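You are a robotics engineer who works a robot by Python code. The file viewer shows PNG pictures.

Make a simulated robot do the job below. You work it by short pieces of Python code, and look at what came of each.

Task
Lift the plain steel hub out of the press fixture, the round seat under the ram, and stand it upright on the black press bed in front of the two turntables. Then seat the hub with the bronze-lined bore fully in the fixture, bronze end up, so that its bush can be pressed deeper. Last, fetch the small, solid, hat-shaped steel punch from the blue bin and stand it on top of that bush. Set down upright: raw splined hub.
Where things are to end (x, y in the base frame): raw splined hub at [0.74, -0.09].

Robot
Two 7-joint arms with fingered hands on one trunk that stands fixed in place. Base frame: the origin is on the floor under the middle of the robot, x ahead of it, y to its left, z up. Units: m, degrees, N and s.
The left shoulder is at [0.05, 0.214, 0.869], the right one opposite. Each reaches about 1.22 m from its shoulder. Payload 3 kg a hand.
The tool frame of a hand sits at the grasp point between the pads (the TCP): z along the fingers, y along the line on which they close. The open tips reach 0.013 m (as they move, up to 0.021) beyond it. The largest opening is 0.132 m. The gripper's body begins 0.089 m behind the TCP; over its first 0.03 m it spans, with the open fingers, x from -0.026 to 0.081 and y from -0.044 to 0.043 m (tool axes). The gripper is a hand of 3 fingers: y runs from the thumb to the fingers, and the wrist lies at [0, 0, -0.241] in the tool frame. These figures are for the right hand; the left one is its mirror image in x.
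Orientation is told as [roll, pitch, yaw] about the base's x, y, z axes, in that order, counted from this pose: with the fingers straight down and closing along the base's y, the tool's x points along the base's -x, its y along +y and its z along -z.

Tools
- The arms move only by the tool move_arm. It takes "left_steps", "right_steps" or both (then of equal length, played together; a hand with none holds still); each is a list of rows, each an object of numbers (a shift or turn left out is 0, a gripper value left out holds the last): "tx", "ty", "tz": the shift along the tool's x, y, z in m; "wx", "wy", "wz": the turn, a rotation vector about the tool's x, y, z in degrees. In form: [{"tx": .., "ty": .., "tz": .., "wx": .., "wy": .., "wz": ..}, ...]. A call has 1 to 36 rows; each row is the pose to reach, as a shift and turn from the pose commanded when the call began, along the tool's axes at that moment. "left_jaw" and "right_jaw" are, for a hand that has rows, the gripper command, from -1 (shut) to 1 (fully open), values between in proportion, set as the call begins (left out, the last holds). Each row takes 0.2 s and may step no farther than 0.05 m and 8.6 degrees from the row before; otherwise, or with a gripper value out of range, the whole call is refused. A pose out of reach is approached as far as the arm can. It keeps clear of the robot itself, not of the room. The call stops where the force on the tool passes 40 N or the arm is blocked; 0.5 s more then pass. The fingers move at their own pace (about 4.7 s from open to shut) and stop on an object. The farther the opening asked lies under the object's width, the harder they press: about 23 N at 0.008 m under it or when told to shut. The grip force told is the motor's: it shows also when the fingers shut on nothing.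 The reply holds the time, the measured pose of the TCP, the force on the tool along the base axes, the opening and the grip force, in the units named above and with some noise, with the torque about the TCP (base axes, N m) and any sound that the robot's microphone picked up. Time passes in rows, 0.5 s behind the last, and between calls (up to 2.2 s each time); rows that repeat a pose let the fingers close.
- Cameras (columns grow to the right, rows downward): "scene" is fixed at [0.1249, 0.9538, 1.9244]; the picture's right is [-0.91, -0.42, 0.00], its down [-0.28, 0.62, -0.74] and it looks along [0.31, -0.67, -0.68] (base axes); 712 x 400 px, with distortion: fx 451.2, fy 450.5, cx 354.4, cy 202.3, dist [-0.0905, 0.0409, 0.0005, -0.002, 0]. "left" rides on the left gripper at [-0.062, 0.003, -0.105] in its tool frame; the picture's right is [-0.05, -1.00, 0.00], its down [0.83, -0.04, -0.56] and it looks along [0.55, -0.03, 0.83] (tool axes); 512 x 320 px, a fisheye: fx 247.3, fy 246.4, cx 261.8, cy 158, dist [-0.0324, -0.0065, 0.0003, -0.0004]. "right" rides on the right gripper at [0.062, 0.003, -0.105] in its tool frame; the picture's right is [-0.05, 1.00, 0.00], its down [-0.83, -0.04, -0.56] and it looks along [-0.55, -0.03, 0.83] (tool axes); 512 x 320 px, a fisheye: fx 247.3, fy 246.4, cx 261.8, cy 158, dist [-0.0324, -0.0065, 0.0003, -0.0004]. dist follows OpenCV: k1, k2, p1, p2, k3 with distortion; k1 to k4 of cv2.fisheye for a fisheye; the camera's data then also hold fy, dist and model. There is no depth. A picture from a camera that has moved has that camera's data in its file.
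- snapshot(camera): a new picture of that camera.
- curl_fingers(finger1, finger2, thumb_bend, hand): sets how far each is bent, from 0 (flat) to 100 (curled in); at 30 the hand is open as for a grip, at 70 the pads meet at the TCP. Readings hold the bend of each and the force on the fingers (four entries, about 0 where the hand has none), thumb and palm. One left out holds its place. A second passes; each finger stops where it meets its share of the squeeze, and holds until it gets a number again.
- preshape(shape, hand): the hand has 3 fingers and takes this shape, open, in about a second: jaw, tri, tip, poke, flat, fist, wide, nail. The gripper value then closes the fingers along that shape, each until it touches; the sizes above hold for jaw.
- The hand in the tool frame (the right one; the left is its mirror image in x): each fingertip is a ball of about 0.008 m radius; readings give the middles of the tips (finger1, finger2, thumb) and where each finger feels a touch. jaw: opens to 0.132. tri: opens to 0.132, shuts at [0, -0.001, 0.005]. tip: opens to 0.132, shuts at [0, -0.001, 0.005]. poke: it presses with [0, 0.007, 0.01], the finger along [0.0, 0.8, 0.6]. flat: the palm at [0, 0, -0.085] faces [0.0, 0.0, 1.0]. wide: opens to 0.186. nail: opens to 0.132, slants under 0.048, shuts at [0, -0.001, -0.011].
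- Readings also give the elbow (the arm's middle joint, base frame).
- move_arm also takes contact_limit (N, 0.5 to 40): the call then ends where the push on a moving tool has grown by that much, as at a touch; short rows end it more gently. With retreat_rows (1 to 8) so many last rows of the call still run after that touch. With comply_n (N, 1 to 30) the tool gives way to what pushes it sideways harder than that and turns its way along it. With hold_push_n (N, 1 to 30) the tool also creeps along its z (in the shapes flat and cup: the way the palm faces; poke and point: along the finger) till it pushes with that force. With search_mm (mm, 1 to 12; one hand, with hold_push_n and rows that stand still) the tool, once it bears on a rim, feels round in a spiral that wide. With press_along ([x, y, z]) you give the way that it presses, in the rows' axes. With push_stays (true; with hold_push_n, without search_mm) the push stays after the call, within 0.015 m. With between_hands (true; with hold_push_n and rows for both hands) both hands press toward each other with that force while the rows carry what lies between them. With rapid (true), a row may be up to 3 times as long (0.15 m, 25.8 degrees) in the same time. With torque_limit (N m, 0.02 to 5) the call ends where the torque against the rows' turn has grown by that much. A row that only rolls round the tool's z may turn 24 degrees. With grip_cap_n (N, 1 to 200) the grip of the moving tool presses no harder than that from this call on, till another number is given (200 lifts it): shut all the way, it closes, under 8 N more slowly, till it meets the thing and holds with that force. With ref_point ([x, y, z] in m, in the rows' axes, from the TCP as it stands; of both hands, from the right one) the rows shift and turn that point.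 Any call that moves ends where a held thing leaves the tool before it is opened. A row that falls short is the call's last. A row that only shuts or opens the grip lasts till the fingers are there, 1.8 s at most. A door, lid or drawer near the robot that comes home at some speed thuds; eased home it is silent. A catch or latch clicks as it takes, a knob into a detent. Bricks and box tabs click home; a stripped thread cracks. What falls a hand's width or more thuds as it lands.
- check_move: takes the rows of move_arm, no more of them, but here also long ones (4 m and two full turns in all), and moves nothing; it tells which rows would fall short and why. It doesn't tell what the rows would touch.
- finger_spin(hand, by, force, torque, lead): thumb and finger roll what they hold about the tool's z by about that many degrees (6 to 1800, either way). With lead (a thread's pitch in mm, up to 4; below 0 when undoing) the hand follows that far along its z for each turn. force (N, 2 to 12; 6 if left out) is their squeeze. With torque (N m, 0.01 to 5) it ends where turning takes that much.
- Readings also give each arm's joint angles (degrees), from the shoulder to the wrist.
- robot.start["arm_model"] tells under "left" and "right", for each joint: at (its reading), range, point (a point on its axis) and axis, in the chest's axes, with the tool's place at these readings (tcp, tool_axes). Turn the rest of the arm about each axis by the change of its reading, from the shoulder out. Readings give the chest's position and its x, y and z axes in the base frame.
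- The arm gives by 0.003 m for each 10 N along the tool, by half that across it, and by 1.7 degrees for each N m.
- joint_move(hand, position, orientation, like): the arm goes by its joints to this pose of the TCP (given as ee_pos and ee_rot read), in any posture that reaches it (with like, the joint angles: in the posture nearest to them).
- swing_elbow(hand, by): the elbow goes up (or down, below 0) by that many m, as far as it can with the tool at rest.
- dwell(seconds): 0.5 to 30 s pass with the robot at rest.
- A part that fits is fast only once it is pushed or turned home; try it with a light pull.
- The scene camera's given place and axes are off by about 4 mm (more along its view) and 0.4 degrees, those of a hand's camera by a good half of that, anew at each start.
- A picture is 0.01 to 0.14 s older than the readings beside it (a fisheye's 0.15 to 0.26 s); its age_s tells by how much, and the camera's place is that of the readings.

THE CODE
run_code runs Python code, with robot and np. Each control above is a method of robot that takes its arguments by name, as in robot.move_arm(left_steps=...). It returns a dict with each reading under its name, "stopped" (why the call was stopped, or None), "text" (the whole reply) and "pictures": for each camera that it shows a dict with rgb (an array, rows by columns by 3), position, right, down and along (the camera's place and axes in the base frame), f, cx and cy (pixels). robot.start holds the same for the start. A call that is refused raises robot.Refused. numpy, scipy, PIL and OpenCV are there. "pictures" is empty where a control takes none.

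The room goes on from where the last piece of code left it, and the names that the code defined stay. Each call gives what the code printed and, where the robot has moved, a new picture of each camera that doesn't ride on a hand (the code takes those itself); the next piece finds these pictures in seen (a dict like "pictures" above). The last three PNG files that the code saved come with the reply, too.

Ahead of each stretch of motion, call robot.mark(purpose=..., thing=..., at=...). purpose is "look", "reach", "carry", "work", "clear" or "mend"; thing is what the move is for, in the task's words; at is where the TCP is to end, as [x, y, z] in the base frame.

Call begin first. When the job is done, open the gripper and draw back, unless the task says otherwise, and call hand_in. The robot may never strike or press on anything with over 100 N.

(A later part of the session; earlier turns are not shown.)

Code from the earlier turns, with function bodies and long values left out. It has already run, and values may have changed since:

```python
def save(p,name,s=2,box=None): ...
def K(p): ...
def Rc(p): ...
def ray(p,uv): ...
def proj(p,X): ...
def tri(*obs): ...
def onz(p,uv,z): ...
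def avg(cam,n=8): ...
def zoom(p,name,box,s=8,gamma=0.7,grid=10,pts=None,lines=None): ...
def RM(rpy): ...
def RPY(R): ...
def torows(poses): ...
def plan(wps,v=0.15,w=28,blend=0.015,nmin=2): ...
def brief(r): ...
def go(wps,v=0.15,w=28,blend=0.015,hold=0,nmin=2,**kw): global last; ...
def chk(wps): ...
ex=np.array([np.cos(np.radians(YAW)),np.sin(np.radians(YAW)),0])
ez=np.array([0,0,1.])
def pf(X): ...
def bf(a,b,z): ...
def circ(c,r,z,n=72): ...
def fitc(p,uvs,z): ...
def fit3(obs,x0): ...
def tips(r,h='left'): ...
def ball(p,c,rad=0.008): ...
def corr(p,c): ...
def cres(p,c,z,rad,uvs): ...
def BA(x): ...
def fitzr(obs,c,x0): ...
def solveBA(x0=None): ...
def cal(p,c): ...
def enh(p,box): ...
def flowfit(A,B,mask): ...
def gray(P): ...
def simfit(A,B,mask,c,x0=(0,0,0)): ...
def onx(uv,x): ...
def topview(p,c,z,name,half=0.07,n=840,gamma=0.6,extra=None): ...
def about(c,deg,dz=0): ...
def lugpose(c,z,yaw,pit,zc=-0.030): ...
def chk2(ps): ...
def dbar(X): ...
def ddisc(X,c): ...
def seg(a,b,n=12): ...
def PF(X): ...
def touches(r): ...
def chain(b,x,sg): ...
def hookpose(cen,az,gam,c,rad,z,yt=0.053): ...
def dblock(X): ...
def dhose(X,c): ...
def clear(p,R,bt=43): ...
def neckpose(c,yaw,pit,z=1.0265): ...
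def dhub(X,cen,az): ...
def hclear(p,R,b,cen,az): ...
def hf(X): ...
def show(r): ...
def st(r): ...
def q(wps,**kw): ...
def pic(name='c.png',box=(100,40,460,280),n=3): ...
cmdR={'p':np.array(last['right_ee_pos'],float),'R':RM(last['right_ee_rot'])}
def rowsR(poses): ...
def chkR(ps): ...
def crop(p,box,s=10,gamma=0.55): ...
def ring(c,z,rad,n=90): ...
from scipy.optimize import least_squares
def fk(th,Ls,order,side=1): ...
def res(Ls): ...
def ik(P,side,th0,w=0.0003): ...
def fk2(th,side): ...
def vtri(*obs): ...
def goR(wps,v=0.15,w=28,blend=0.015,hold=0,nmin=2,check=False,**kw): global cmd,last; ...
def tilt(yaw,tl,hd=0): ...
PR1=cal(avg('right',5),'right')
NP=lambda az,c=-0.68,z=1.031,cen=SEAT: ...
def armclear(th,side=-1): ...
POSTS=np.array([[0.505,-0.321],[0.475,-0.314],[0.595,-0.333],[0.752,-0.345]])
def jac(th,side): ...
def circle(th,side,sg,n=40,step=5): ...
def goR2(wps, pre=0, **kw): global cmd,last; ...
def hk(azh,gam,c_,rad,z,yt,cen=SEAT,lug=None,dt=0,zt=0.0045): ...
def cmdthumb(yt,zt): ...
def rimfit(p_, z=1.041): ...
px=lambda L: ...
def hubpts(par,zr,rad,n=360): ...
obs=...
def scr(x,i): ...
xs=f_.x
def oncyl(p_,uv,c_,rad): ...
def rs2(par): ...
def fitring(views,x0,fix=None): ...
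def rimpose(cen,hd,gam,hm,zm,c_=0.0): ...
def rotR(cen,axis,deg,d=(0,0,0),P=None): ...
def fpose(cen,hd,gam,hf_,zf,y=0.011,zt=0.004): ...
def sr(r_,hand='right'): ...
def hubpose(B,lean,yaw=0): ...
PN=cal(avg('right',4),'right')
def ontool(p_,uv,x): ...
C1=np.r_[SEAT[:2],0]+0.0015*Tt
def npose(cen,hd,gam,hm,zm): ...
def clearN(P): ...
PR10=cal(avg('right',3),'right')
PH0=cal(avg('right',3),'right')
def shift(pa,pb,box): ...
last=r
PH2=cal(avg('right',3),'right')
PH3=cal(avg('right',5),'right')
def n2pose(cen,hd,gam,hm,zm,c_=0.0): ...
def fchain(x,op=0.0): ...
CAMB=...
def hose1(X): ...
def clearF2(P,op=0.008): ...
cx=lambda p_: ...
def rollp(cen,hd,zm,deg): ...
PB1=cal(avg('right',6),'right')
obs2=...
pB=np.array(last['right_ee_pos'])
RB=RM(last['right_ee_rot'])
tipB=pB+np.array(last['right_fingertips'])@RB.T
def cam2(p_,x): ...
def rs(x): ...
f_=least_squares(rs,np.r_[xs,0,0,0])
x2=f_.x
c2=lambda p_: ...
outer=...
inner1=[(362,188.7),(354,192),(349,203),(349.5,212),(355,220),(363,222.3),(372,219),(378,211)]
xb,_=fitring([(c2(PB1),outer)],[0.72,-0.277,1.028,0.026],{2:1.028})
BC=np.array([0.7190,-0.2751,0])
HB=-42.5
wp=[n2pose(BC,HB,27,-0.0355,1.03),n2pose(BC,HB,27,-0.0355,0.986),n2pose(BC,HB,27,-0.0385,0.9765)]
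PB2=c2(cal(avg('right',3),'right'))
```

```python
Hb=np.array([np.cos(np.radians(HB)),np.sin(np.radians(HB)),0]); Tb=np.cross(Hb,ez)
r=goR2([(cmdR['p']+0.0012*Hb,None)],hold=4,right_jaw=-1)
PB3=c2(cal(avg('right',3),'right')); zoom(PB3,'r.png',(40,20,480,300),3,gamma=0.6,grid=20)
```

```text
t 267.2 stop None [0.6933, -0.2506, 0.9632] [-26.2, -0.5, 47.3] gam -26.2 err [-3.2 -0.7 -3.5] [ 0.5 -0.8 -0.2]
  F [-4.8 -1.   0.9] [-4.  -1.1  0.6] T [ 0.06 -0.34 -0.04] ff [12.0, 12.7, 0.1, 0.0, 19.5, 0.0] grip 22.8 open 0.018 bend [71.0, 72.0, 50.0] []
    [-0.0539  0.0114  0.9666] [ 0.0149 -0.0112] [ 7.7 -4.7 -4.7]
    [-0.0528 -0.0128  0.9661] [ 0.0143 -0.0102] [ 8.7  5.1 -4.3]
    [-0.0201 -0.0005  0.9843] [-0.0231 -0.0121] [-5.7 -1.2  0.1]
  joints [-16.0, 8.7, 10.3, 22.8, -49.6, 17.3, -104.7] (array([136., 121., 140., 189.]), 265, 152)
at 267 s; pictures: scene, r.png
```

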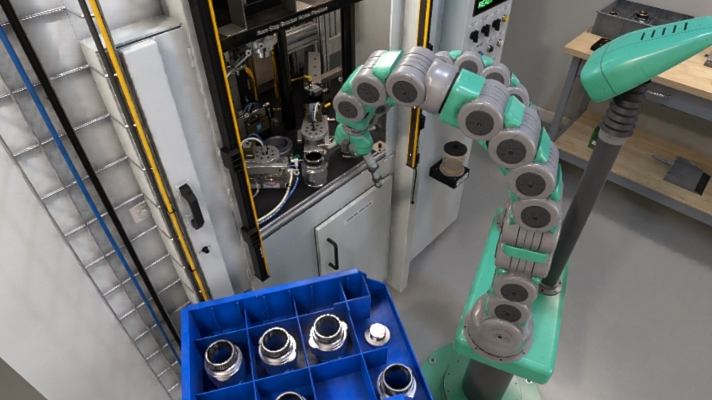

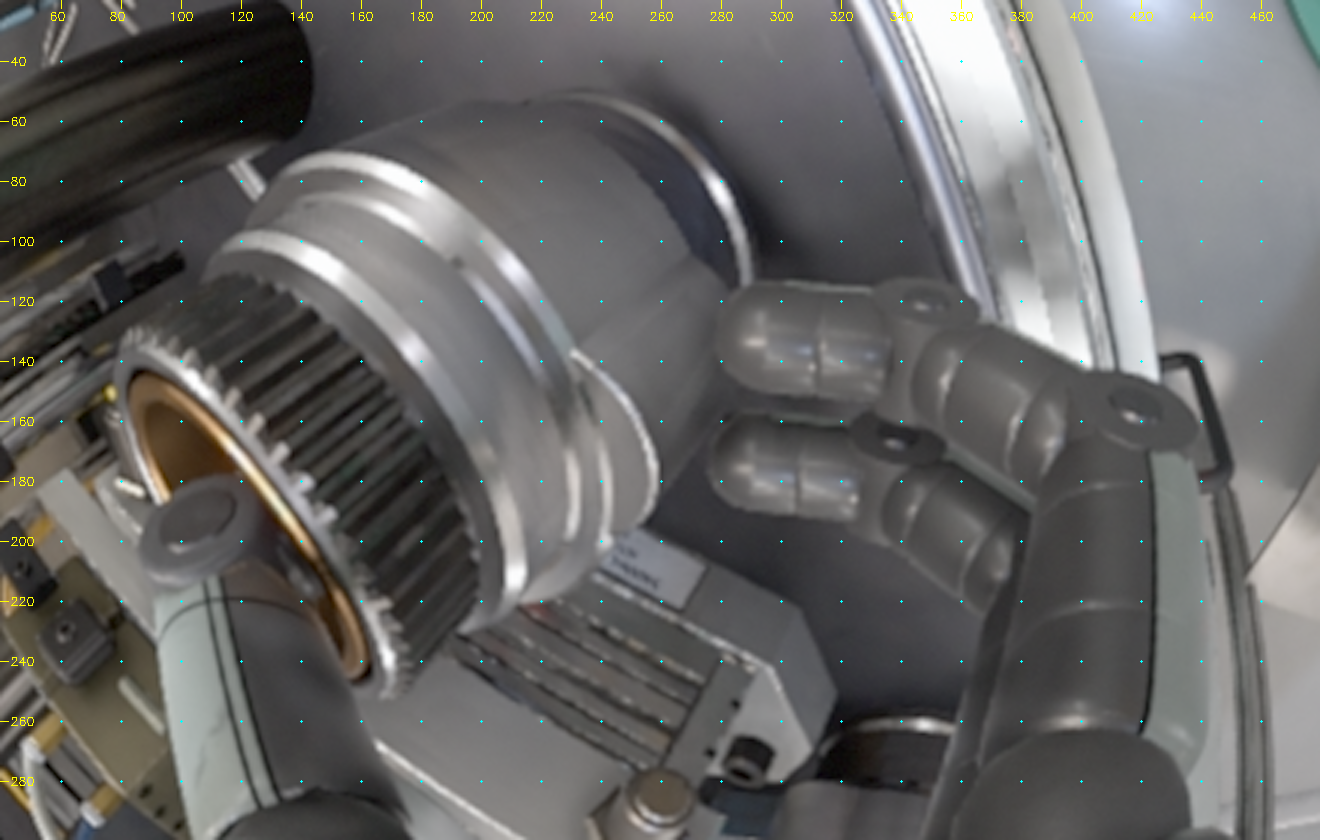

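```python
robot.mark(purpose='carry',thing='hub with the bronze-lined bore',at=[float(x) for x in n2pose(C1,-28,27,-0.040,0.991)[0]])
GB=(np.array(last['right_ee_pos']),RM(last['right_ee_rot']))
r=goR2([(cmdR['p']+0.014*ez-0.002*Hb,None)],v=0.02,hold=3)
PB4=c2(cal(avg('right',3),'right')); zoom(PB4,'r.png',(40,20,480,300),3,gamma=0.6,grid=20); print(shift(PB3,PB4,(85,110,180,180)),shift(PB3,PB4,(190,80,265,200)))
```

```text
t 269.1 stop None [0.693, -0.2511, 0.9727] [-25.7, -0.3, 47.3] gam -25.7 err [-1.1 -0.1 -8. ] [ 0.3 -1.3 -0.2]
  F [ -0.3  -0.2 -18.8] [  0.1  -0.  -18.3] T [-0.03 -0.69  0.01] ff [13.5, 12.3, 0.0, 0.0, 29.1, 0.0] grip 22.8 open 0.0147 bend [71.0, 72.0, 52.0] []
    [-0.0537  0.0119  0.9763] [ 0.0149 -0.0112] [ 7.6 -4.8 -4.5]
    [-0.0526 -0.0123  0.9758] [ 0.0143 -0.0102] [ 7.9  5.5 -4.3]
    [-0.0186  0.0002  0.9906] [-0.0229 -0.0088] [-3.2  0.   4.4]
  joints [-16.9, 8.6, 11.0, 22.4, -49.2, 18.0, -106.4] (array([134., 120., 140., 189.]), 260, 156)
[ 4.98 -6.3 ] [ 1.83 -4.53]
at 269 s; pictures: scene, r.png
```

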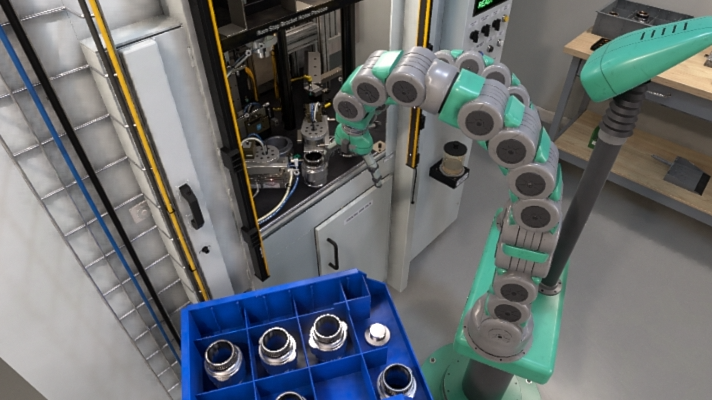

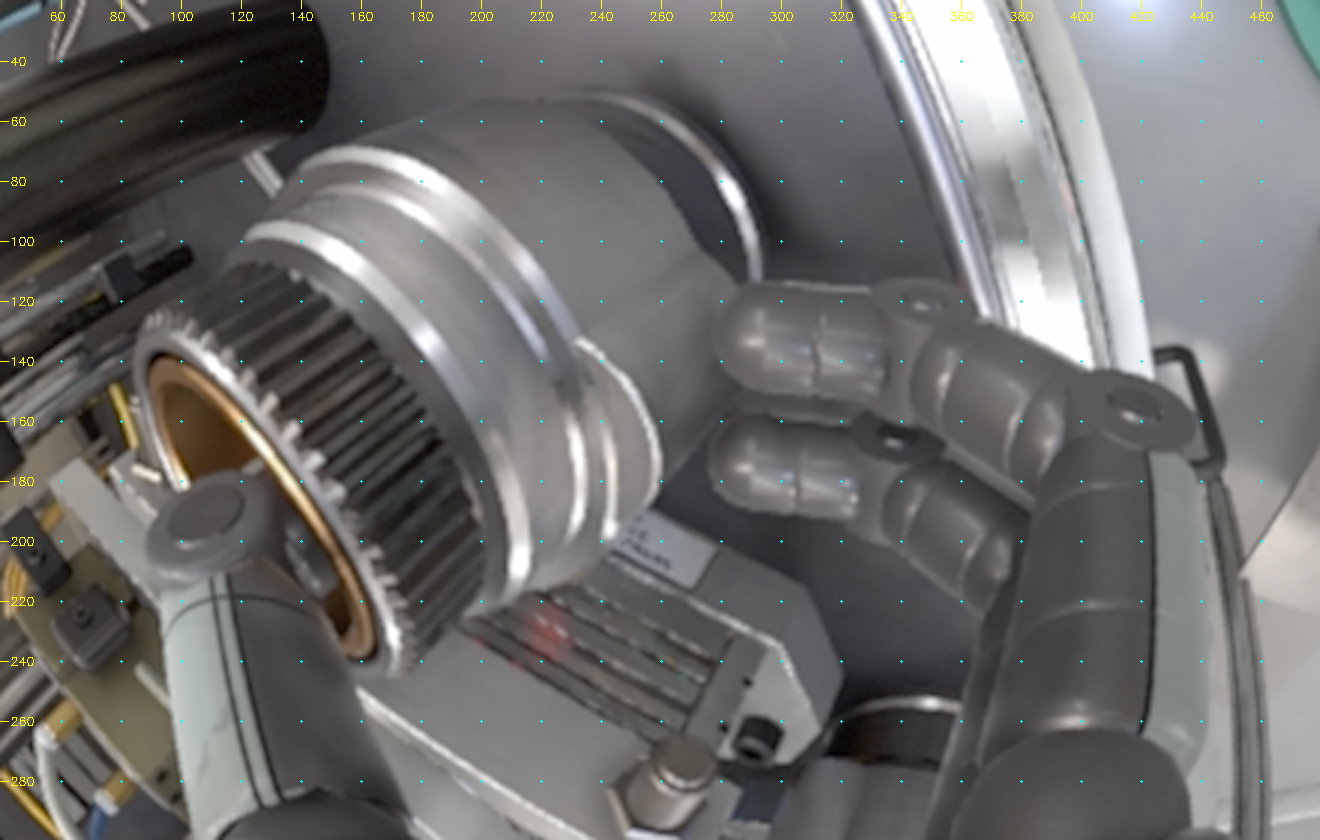

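```python
G3=(np.array(last['right_ee_pos'],float),RM(last['right_ee_rot'])); HB0=BC+0.003*Hb+0.925*ez; Tt=Tb.copy()
PB4=c2(cal(avg('right',8),'right'))
par=np.r_[HB0+0.11*ez,0,0]
pts=np.vstack([proj(PB4,hubpts(par,zr,rad,60)) for zr,rad in ((0.11,0.0275),(0.09,0.0357),(0.074,0.0425),(0.002,0.0425))])
zoom(PB4,'b.png',(70,40,310,260),6,gamma=0.6,grid=10,pts=pts)
SEATC=np.array([0.9568,-0.1592,0])
wp=[hubpose(HB0+0.05*ez-0.004*ex,0),hubpose(bf(-0.197,-0.178,1.06),1,2),hubpose(bf(-0.20,-0.04,1.062),2,10),hubpose(bf(-0.15,0.013,1.062),3,14),hubpose(bf(-0.045,0.013,1.06),7,14),hubpose(bf(-0.012,0.005,1.025),6.5,14),hubpose(SEATC+0.985*ez,5,14)]
poses=goR(wp,v=0.10,blend=0.012,check=True)
th=np.array(last['right_joint angles'])
for P in poses[::3]+[poses[-1]]:
    th,e=ik(P,-1,th); Cb=P[0]+CAMB@P[1].T; print(np.round(P[0],3),th.round(),round(e,4),armclear(th),np.linalg.norm(Cb[:,None,:2]-POSTS[None],axis=2).min().round(3),np.linalg.norm(fk2(th,-1)[0][:,None]-fk2(last['left_joint angles'],1)[0][None],axis=2).min().round(3))
```

```text
29 every row is in reach
[ 0.693 -0.252  0.987] [ -17.    8.   11.   22.  -49.   18. -107.] 0.0 (array([139., 124., 142., 191.]), 256, 168) 0.039 0.383
[ 0.688 -0.248  1.038] [ -19.    7.   11.   21.  -45.   21. -113.] 0.0 (array([141., 126., 142., 193.]), 226, 210) 0.04 0.375
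[ 0.686 -0.241  1.095] [ -21.    7.   10.   19.  -43.   23. -118.] 0.0 (array([151., 137., 147., 202.]), 203, 253) 0.045 0.364
[ 0.698 -0.196  1.107] [ -25.    7.   10.   18.  -41.   24. -119.] 0.0 (array([183., 167., 191., 232.]), 204, 265) 0.088 0.328
[ 0.713 -0.14   1.108] [ -29.    9.    9.   16.  -39.   24. -120.] 0.0 (array([219., 200., 244., 274.]), 210, 279) 0.142 0.284
[ 0.748 -0.099  1.108] [ -31.   11.    8.   14.  -36.   25. -124.] 0.0 (array([240., 222., 285., 299.]), 196, 281) 0.189 0.254
[ 0.8   -0.086  1.107] [ -31.   14.    7.   10.  -33.   26. -132.] 0.0001 (array([247., 232., 288., 302.]), 162, 265) 0.2 0.252
[ 0.855 -0.104  1.104] [ -26.   17.    6.    5.  -29.   27. -138.] 0.0001 (array([241., 227., 276., 287.]), 127, 236) 0.183 0.272
[ 0.899 -0.124  1.08 ] [ -21.   21.    4.    1.  -24.   29. -142.] 0.0001 (array([227., 214., 258., 274.]), 122, 200) 0.174 0.305
[ 0.918 -0.137  1.035] [ -18.   23.    3.    0.  -22.   28. -143.] 0.0 (array([214., 201., 242., 265.]), 140, 159) 0.169 0.338
[ 0.92  -0.139  1.029] [ -18.   23.    4.    0.  -21.   28. -143.] 0.0 (array([212., 200., 241., 264.]), 142, 154) 0.169 0.342
at 269 s; pictures: scene, b.png
```

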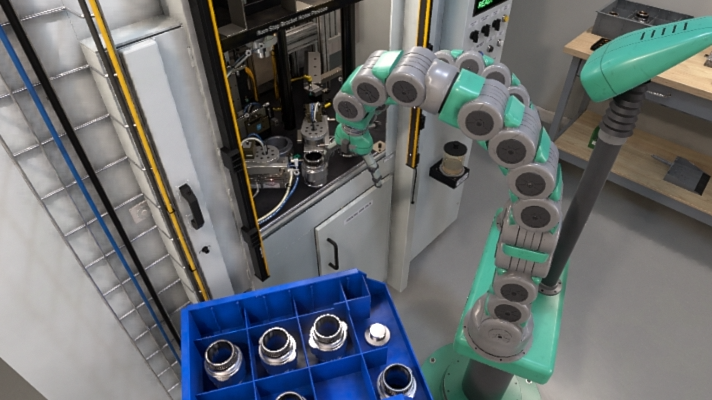

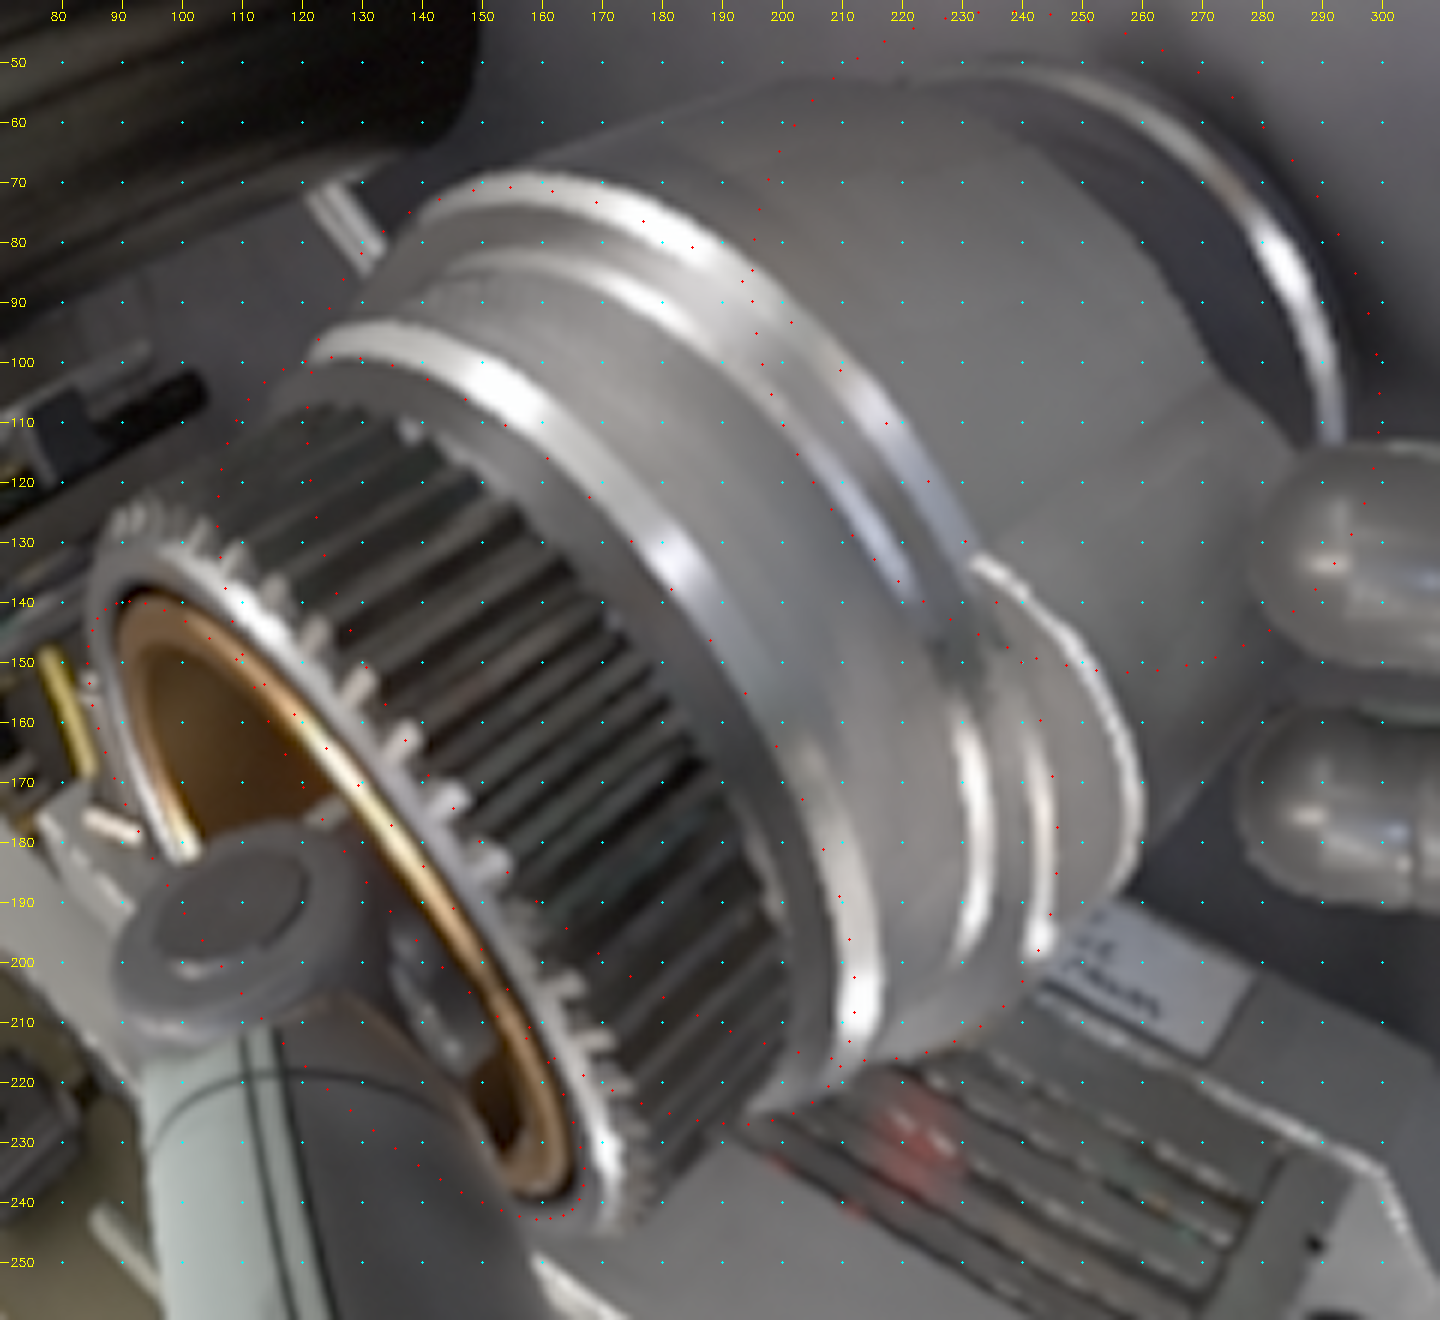

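```python
AZ=-28.5; CEN=SEATC[:2].copy()
r=goR2(wp,v=0.10,blend=0.012)
PB5=c2(cal(avg('right',8),'right')); print(shift(PB4,PB5,(85,110,180,180)),shift(PB4,PB5,(190,80,265,200)))
def hubnow(zr,rad,n=60):
    a_=np.linspace(0,2*np.pi,n); X=HB0+np.c_[rad*np.cos(a_),rad*np.sin(a_),np.full(n,zr)]
    return np.array(last['right_ee_pos'])+((X-G3[0])@G3[1])@RM(last['right_ee_rot']).T
print(hubnow(0,0,2)[0])
pts=np.vstack([proj(PB5,hubnow(0.002,0.038)),proj(PB5,np.array([scr(x2,i) for i in range(6)]))])
zoom(PB5,'b.png',(170,10,350,150),8,gamma=0.5,grid=10,pts=pts); zoom(PB5,'r.png',(0,0,512,320),3,gamma=0.55,grid=20)
```

```text
t 275.8 stop None [0.9171, -0.138, 1.0262] [-30.2, -0.5, 61.0] gam -30.2 err [-2.6  0.4 -3. ] [ 0.2 -0.5 -0.3]
  F [  0.4  -0.2 -18. ] None T [-0.02 -0.72 -0.04] ff [14.3, 12.1, 0.0, 0.1, 28.9, 0.1] grip 23.1 open 0.0135 bend [71.0, 72.0, 52.0] []
    [-0.0636  0.0123  1.0283] [ 0.0149 -0.0112] [ 8.9 -5.3 -4.4]
    [-0.0612 -0.0116  1.0291] [ 0.0127 -0.0106] [ 8.1  4.7 -2.9]
    [-0.0288  0.0005  1.0448] [-0.0234 -0.0079] [-3.9 -0.2  4.7]
  joints [-27.0, 24.4, 9.2, -2.5, -22.6, 30.1, -148.2] (array([231., 221., 255., 263.]), 146, 153)
[ 0.11 -1.78] [-1.12 -1.01]
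[ 0.9539104  -0.15824014  0.98165877]
at 276 s; pictures: scene, b.png, r.png
```

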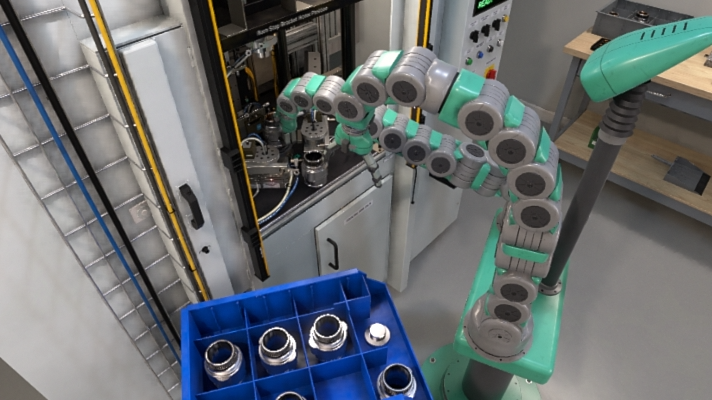

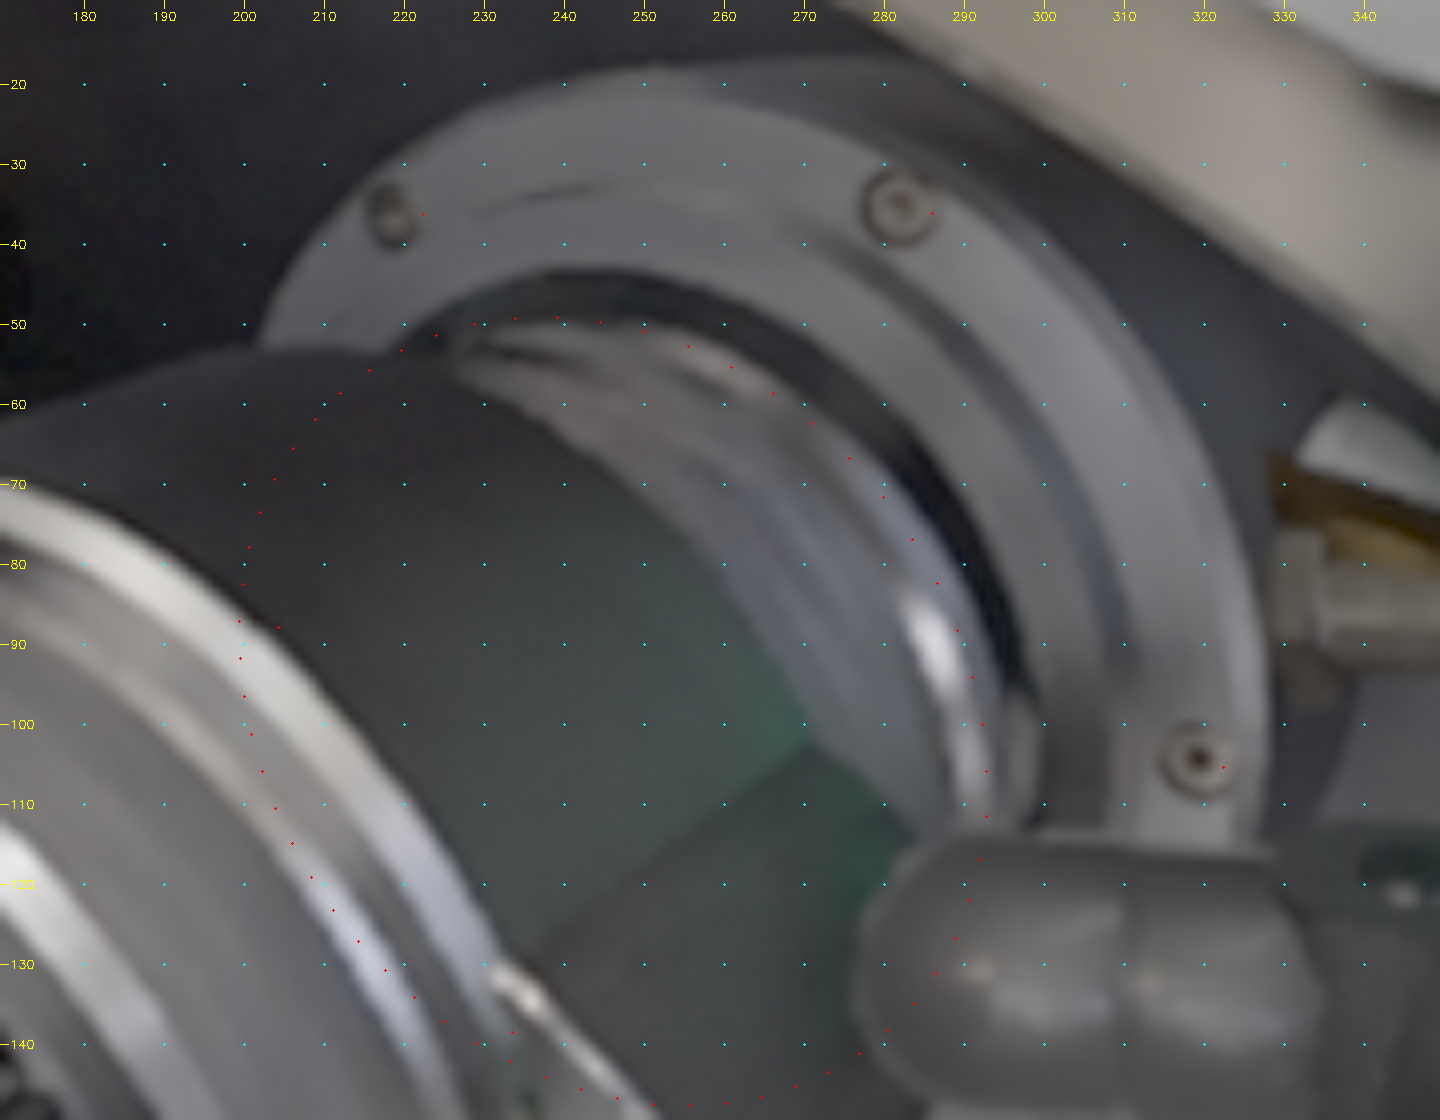

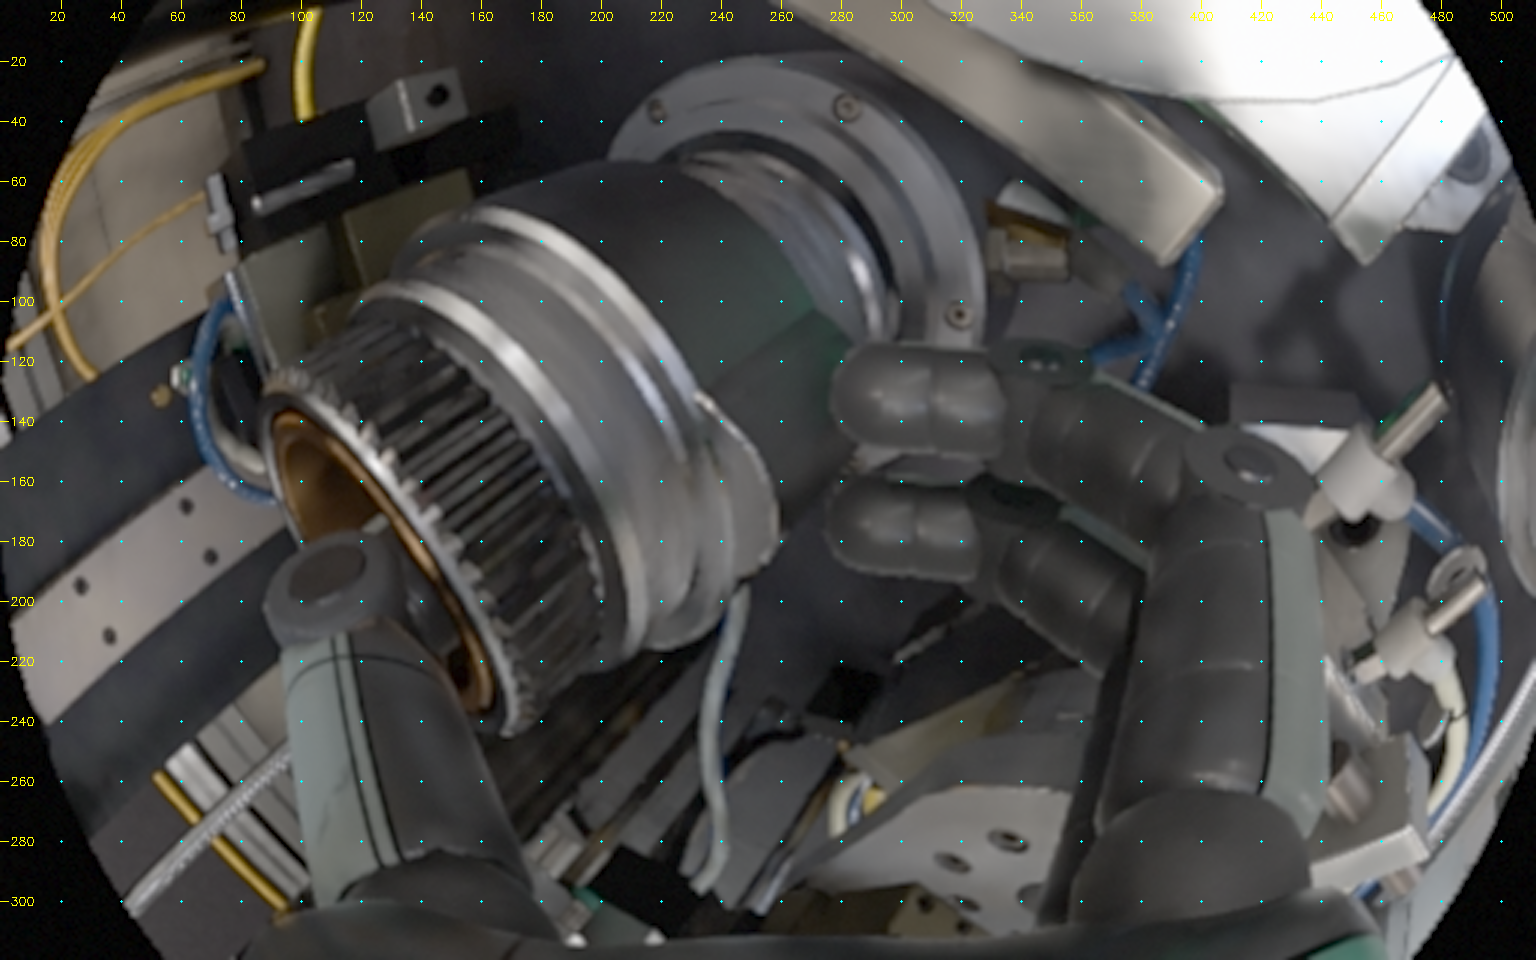

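```python
H3=np.array([np.cos(np.radians(AZ)),np.sin(np.radians(AZ)),0]); T3=np.cross(H3,ez)
def seatfit(P_,sc):
    f=least_squares(lambda x:np.r_[np.concatenate([proj(P_,scr(np.r_[x[:3],x2[3],x[3]],i)[None])[0]-uv for i,uv in sc]),(x[2]-0.9606)/0.002],[0.957,-0.158,0.9606,x2[4]],x_scale=[.001,.001,.001,.02]); print(f.fun.round(1)); return f.x
sx=seatfit(PB5,[(4,(218.6,36.7)),(3,(282,35.3)),(2,(319.4,104.3))]); print(sx)
bore=[(220,51),(230,45),(243,42.8),(256,45),(270,52),(283,63),(293,79),(298,95),(299.5,108)]
print(fitring([(PB5,bore)],[0.957,-0.158,0.963,0.04],{2:sx[2]+0.002}),fitring([(PB5,bore)],[0.957,-0.158,0.963,0.04],{0:sx[0],1:sx[1]}))
edge=[(231,50.7),(243,49.3),(256,51.3),(268,58),(280,69),(288.5,82),(293.5,96),(294.5,110)]
for rad in (0.0375,0.0385):
    f=least_squares(lambda x:[np.linalg.norm(proj(PB5,hubnow(0.002,rad,1440)+x[0]*H3+x[1]*T3)-np.array(e_),axis=1).min() for e_ in edge],[0.0005,0.0005],x_scale=.001,diff_step=0.2)
    cb=hubnow(0.002,0,2)[0]+f.x[0]*H3+f.x[1]*T3; d=np.r_[sx[:2],0]-cb; print(rad,f.x.round(4),f.fun.round(1),'need h,t',round(d@H3,4),round(d@T3,4))
```

```text
[ 0.5 -0.  -0.2  0.1 -0.1 -0.1  0.5]
[ 0.95918954 -0.15825225  0.96157826  0.56247761]
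(array([ 0.9642, -0.1578,  0.9636,  0.0444]), np.float64(0.29)) (array([ 0.9592, -0.1582,  0.9696,  0.0426]), np.float64(0.31))
0.0375 [-0.0018  0.0007] [0.8 0.2 0.7 0.2 0.  0.1 0.1 0.2] need h,t 0.0066 -0.0032
0.0385 [-0.0011 -0.0003] [1.1 0.2 0.8 0.4 0.2 0.  0.2 0.6] need h,t 0.0059 -0.0022
at 276 s; pictures: none, as the robot has not moved
```

```python
S2=SEATC+0.0053*H3-0.0017*T3
wp=[hubpose(S2+0.976*ez,5.5,14),hubpose(S2+0.96*ez+0.0003*H3,4.5,14),hubpose(S2+0.948*ez+0.0005*H3,3.7,14)]
goR(wp+[hubpose(S2+0.926*ez+0.0005*H3,2.2,14)],v=0.02,blend=0.002,check=True)
for z_,l_ in ((0.945,3.2),(0.931,2.0)): print(clearF2(hubpose(S2-0.0026*H3+z_*ez,l_,14),op=-0.006),clearF2(hubpose(S2-0.0026*H3+z_*ez,l_,14),op=0.006)[0])
```

```text
17 every row is in reach
[[14, 39, 22, 5, 80], [32, 40, 23, 49, 74], [40, 17, 103, 88, 13]] [14, 39, 21, 0, 80]
[[14, 39, 22, 0, 80], [22, 36, 19, 38, 74], [30, 5, 100, 80, 11]] [14, 39, 21, -3, 80]
at 276 s; pictures: scene
```

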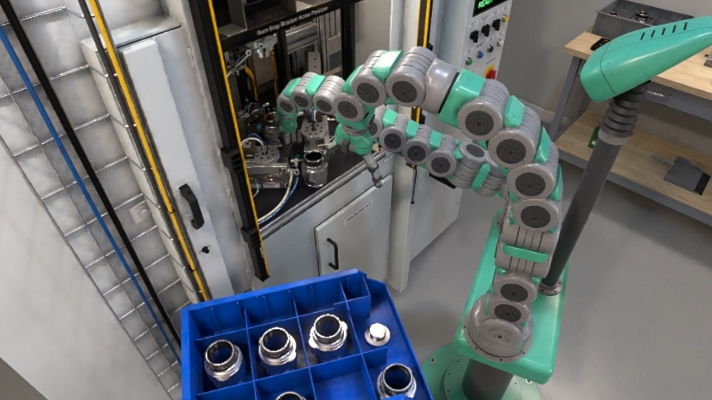

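```python
wp=[hubpose(S2+0.976*ez,5.3,15),hubpose(S2+0.96*ez+0.0003*H3,4.2,15.3),hubpose(S2+0.949*ez+0.0005*H3,3.2,15.3)]
goR(wp,v=0.02,blend=0.002,check=True)
r=goR2(wp,v=0.02,blend=0.002,contact_limit=8)
PB6=c2(cal(avg('right',4),'right')); print(shift(PB4,PB6,(85,110,180,180)),shift(PB4,PB6,(190,80,265,200)),hubnow(0,0,2)[0]); zoom(PB6,'r.png',(0,0,512,320),3,gamma=0.55,grid=20)
PS=cal(avg('scene',6),'scene'); zoom(PS,'s.png',(240,70,360,190),8,gamma=0.6,grid=10)
```

```text
12 every row is in reach
t 279.1 stop None [0.9257, -0.1404, 0.993] [-29.1, -0.3, 62.5] gam -29.1 err [-1.1 -0.8 -1.5] [-0.   0.2 -0.1]
  F [ -0.3   0.6 -18. ] None T [-0.06 -0.75 -0.04] ff [16.4, 11.5, 0.0, 0.1, 29.7, 0.0] grip 23.0 open 0.0136 bend [72.0, 72.0, 52.0] []
    [-0.0546  0.0108  0.9955] [ 0.0149 -0.0112] [ 7.4 -6.  -4. ]
    [-0.0528 -0.0132  0.9961] [ 0.0127 -0.0106] [ 7.3  5.3 -3.6]
    [-0.0197 -0.002   1.0113] [-0.0234 -0.0079] [-3.4  0.2  5.8]
  joints [-26.0, 24.8, 9.3, -1.8, -20.6, 29.0, -148.9] (array([224., 214., 246., 261.]), 164, 131)
[0.64 0.16] [-1.65 -0.77] [ 0.96219243 -0.15940542  0.94766032]
at 279 s; pictures: scene, r.png, s.png
```

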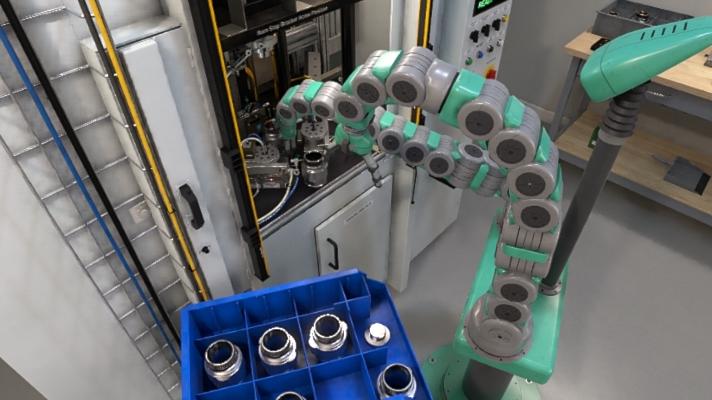

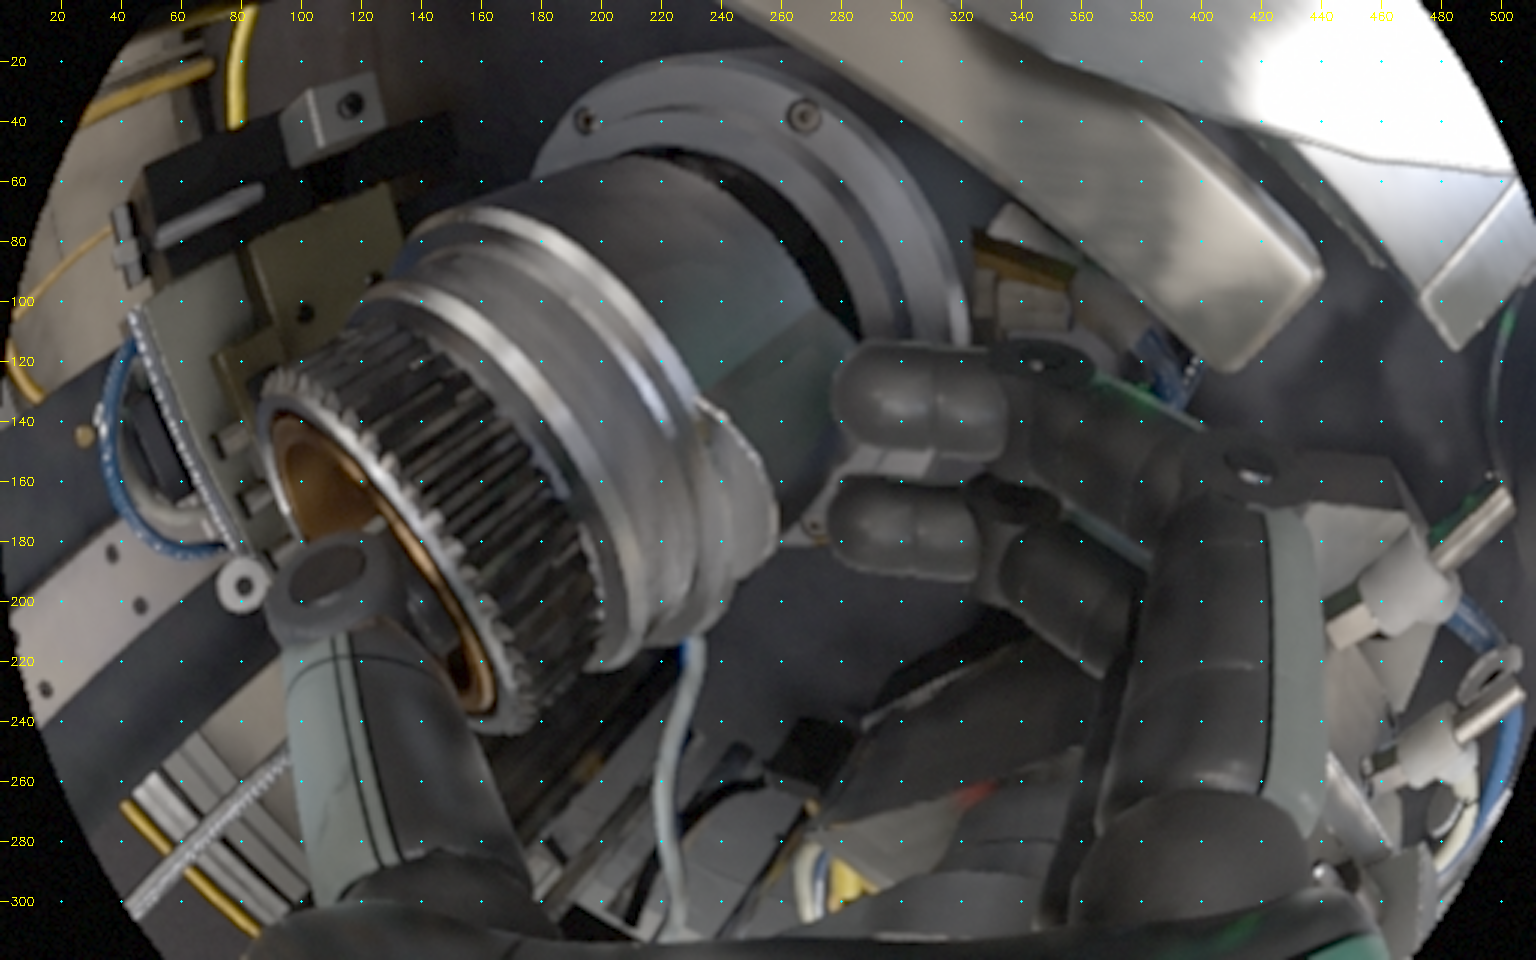

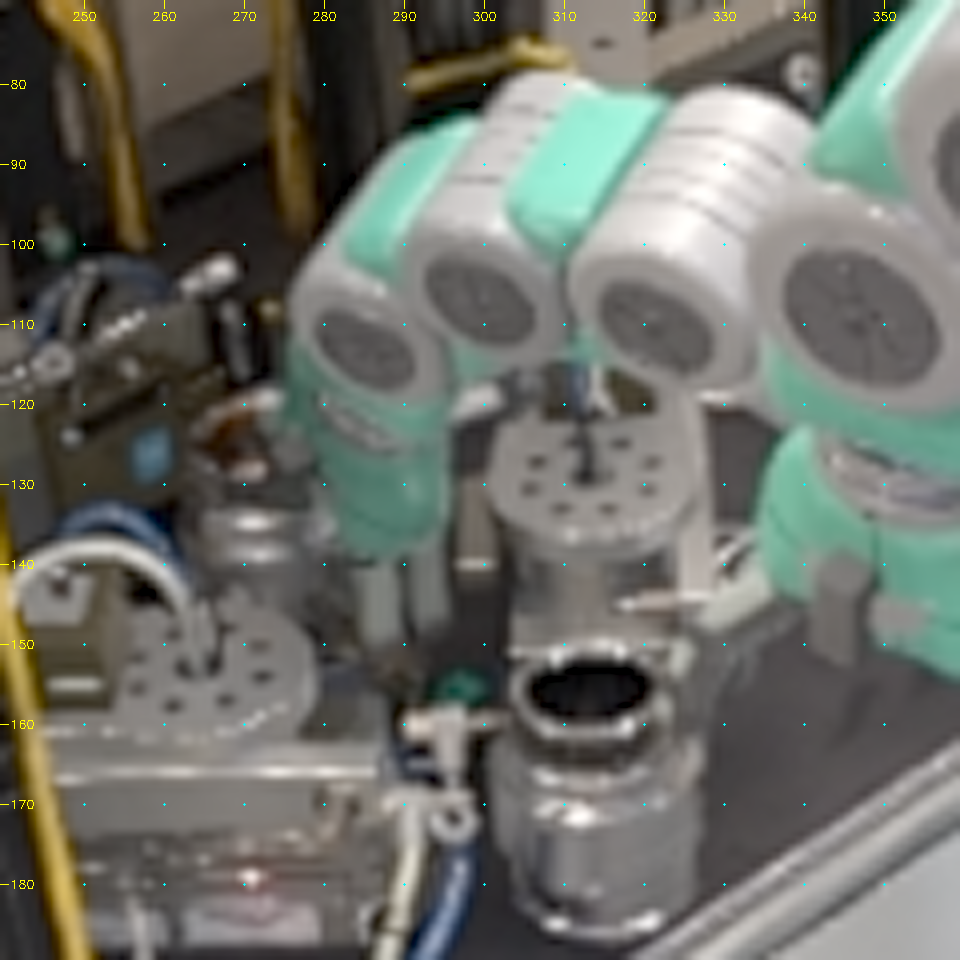

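```python
f=least_squares(lambda x:np.r_[np.concatenate([proj(PB6,scr(np.r_[x[:3],x2[3],sx[3]],i)[None])[0]-uv for i,uv in [(4,(195,39.7)),(3,(267.4,38.2)),(1,(271.5,175))]]),(x[2]-0.9606)/0.002],[0.957,-0.158,0.9606],x_scale=.001); print(f.x,f.fun.round(1))
d=np.r_[f.x[:2],0]-(hubnow(0.015,0,2)[0]-0.0015*H3); print('need h,t',round(d@H3,4),round(d@T3,4))
S3=S2-0.0005*H3
wp=[hubpose(S3+0.938*ez,2.2,15.3),hubpose(S3+0.921*ez,1.5,15.3)]
goR(wp,v=0.015,blend=0.002,check=True)
```

```text
[ 0.96058074 -0.15967377  0.96058178] [-0.3  0.   0.2  0.1  0.1 -0.2 -0. ]
need h,t 0.0011 0.001
11 every row is in reach
at 279 s; pictures: scene
```

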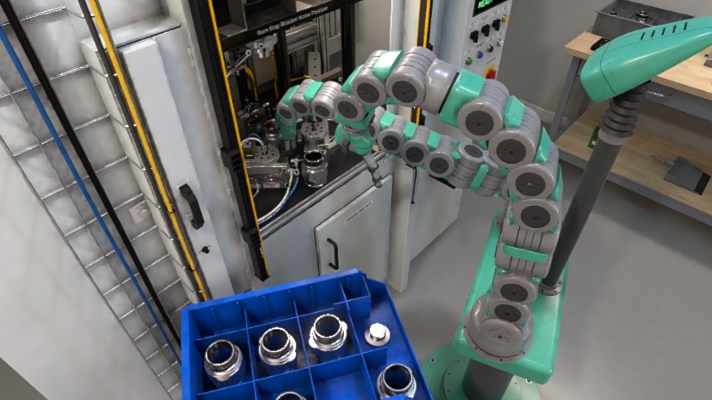

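```python
S3=S2+0.0005*H3+0.0005*T3
wp=[hubpose(S3+0.938*ez,2.3,15.3),hubpose(S3+0.921*ez,1.6,15.3)]
goR(wp,v=0.015,blend=0.002,check=True)
r=goR2(wp,v=0.015,blend=0.002,contact_limit=13)
PB7=c2(cal(avg('right',4),'right')); print(shift(PB4,PB7,(85,110,180,180)),shift(PB4,PB7,(190,80,265,200)),hubnow(0,0,2)[0]); zoom(PB7,'r.png',(0,0,512,320),3,gamma=0.55,grid=20)
```

```text
11 every row is in reach
t 281.5 stop stopped in row 9 (right hand): the force on the tool changed by as much as was asked; the commanded pose now lies on the row's line, as far along as the tool got [0.927, -0.1428, 0.9815] [-27.7, -0.8, 62.5] gam -27.7 err [0. 0. 0.] [0. 0. 0.]
  F [ -1.4   1.7 -16.7] None T [-0.03 -0.64 -0.03] ff [14.2, 11.5, 0.0, 0.0, 27.6, 0.0] grip 22.6 open 0.014 bend [71.0, 72.0, 52.0] []
    [-0.0522  0.0123  0.9843] [ 0.0149 -0.0112] [ 7.4 -5.  -4.7]
    [-0.0504 -0.0117  0.9851] [ 0.0127 -0.0106] [ 8.2  4.9 -4.3]
    [-0.0181 -0.0006  1.0002] [-0.0228 -0.0092] [-3.7  0.1  2.8]
  joints [-26.3, 25.7, 9.9, -2.9, -18.7, 29.8, -150.2] (array([223., 213., 244., 258.]), 171, 123)
[0.65 0.82] [-0.92 -0.21] [ 0.96268806 -0.16092502  0.93517035]
at 281 s; pictures: scene, r.png
```

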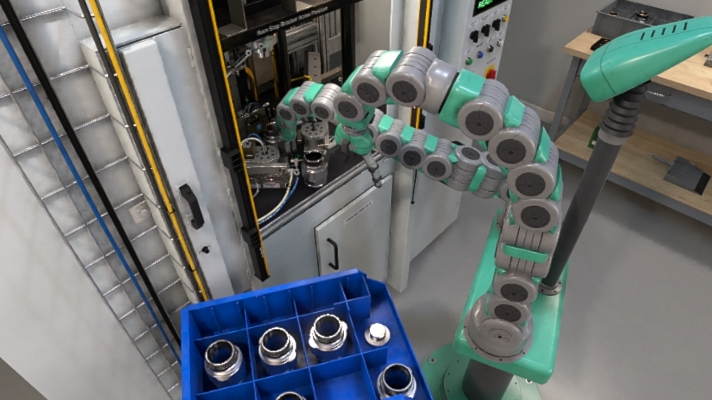

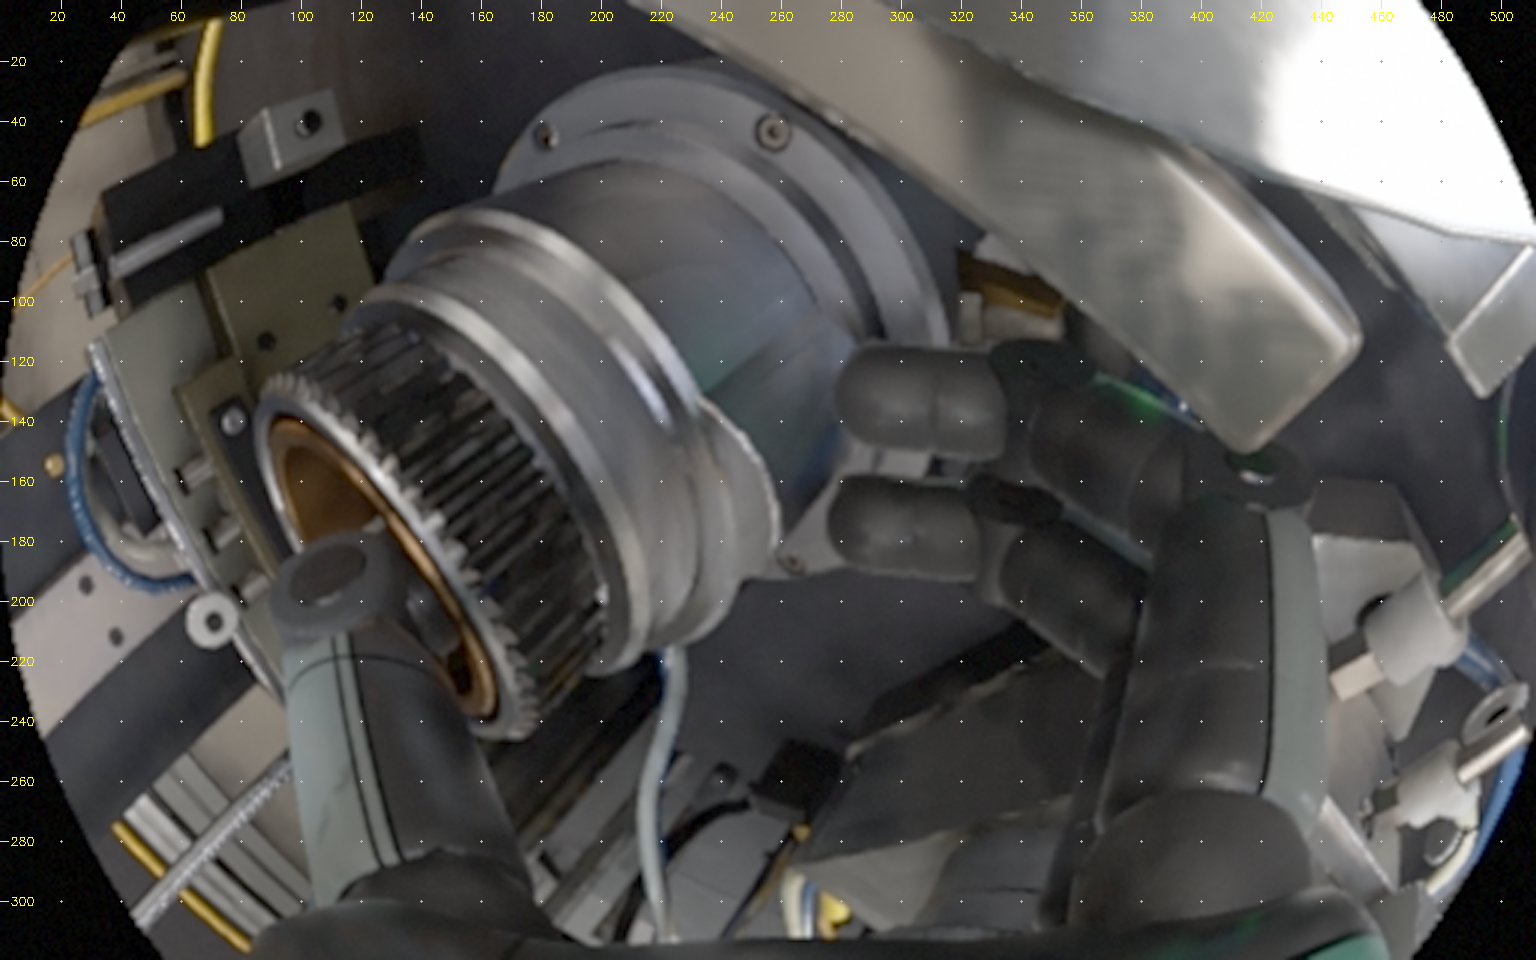

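```python
Pd=hubpose(S3+0.935*ez,2.1,15.3); cmdR['R']=Pd[1]; cmdR['p']=np.r_[Pd[0][:2],0.9815]
robot.mark(purpose='work',thing='hub with the bronze-lined bore',at=[0.927,-0.142,0.979])
r=goR2([(cmdR['p']-0.0105*ez,None)],v=0.02,hold=2)
PB8=c2(cal(avg('right',4),'right')); print(shift(PB7,PB8,(85,110,180,180)),shift(PB7,PB8,(190,80,265,200)),shift(PB7,PB8,(170,25,290,55)))
```

```text
t 282.9 stop None [0.9254, -0.1408, 0.9791] [-28.3, -0.7, 62.5] gam -28.3 err [-2.1 -0.8  8.1] [ 0.4  0.5 -0.1]
  F [-8.4  4.3  2.9] [-8.2  3.   2.4] T [ 0.02 -0.46 -0.02] ff [17.9, 15.1, 0.1, 0.0, 23.4, 0.1] grip 22.8 open 0.016 bend [72.0, 73.0, 51.0] []
    [-0.0541  0.011   0.9828] [ 0.014  -0.0119] [ 7.7 -5.1 -2.7]
    [-0.0533 -0.0125  0.9856] [ 0.0117 -0.0135] [ 8.3  5.1 -5.5]
    [-0.0207 -0.0016  0.9987] [-0.0231 -0.0098] [-4.3  1.   2.1]
  joints [-28.0, 25.1, 10.9, -1.8, -19.8, 28.7, -149.7] (array([226., 216., 246., 259.]), 175, 121)
[-4.23  2.68] [-3.47  2.15] [-2.81 -0.72]
at 283 s; pictures: scene
```

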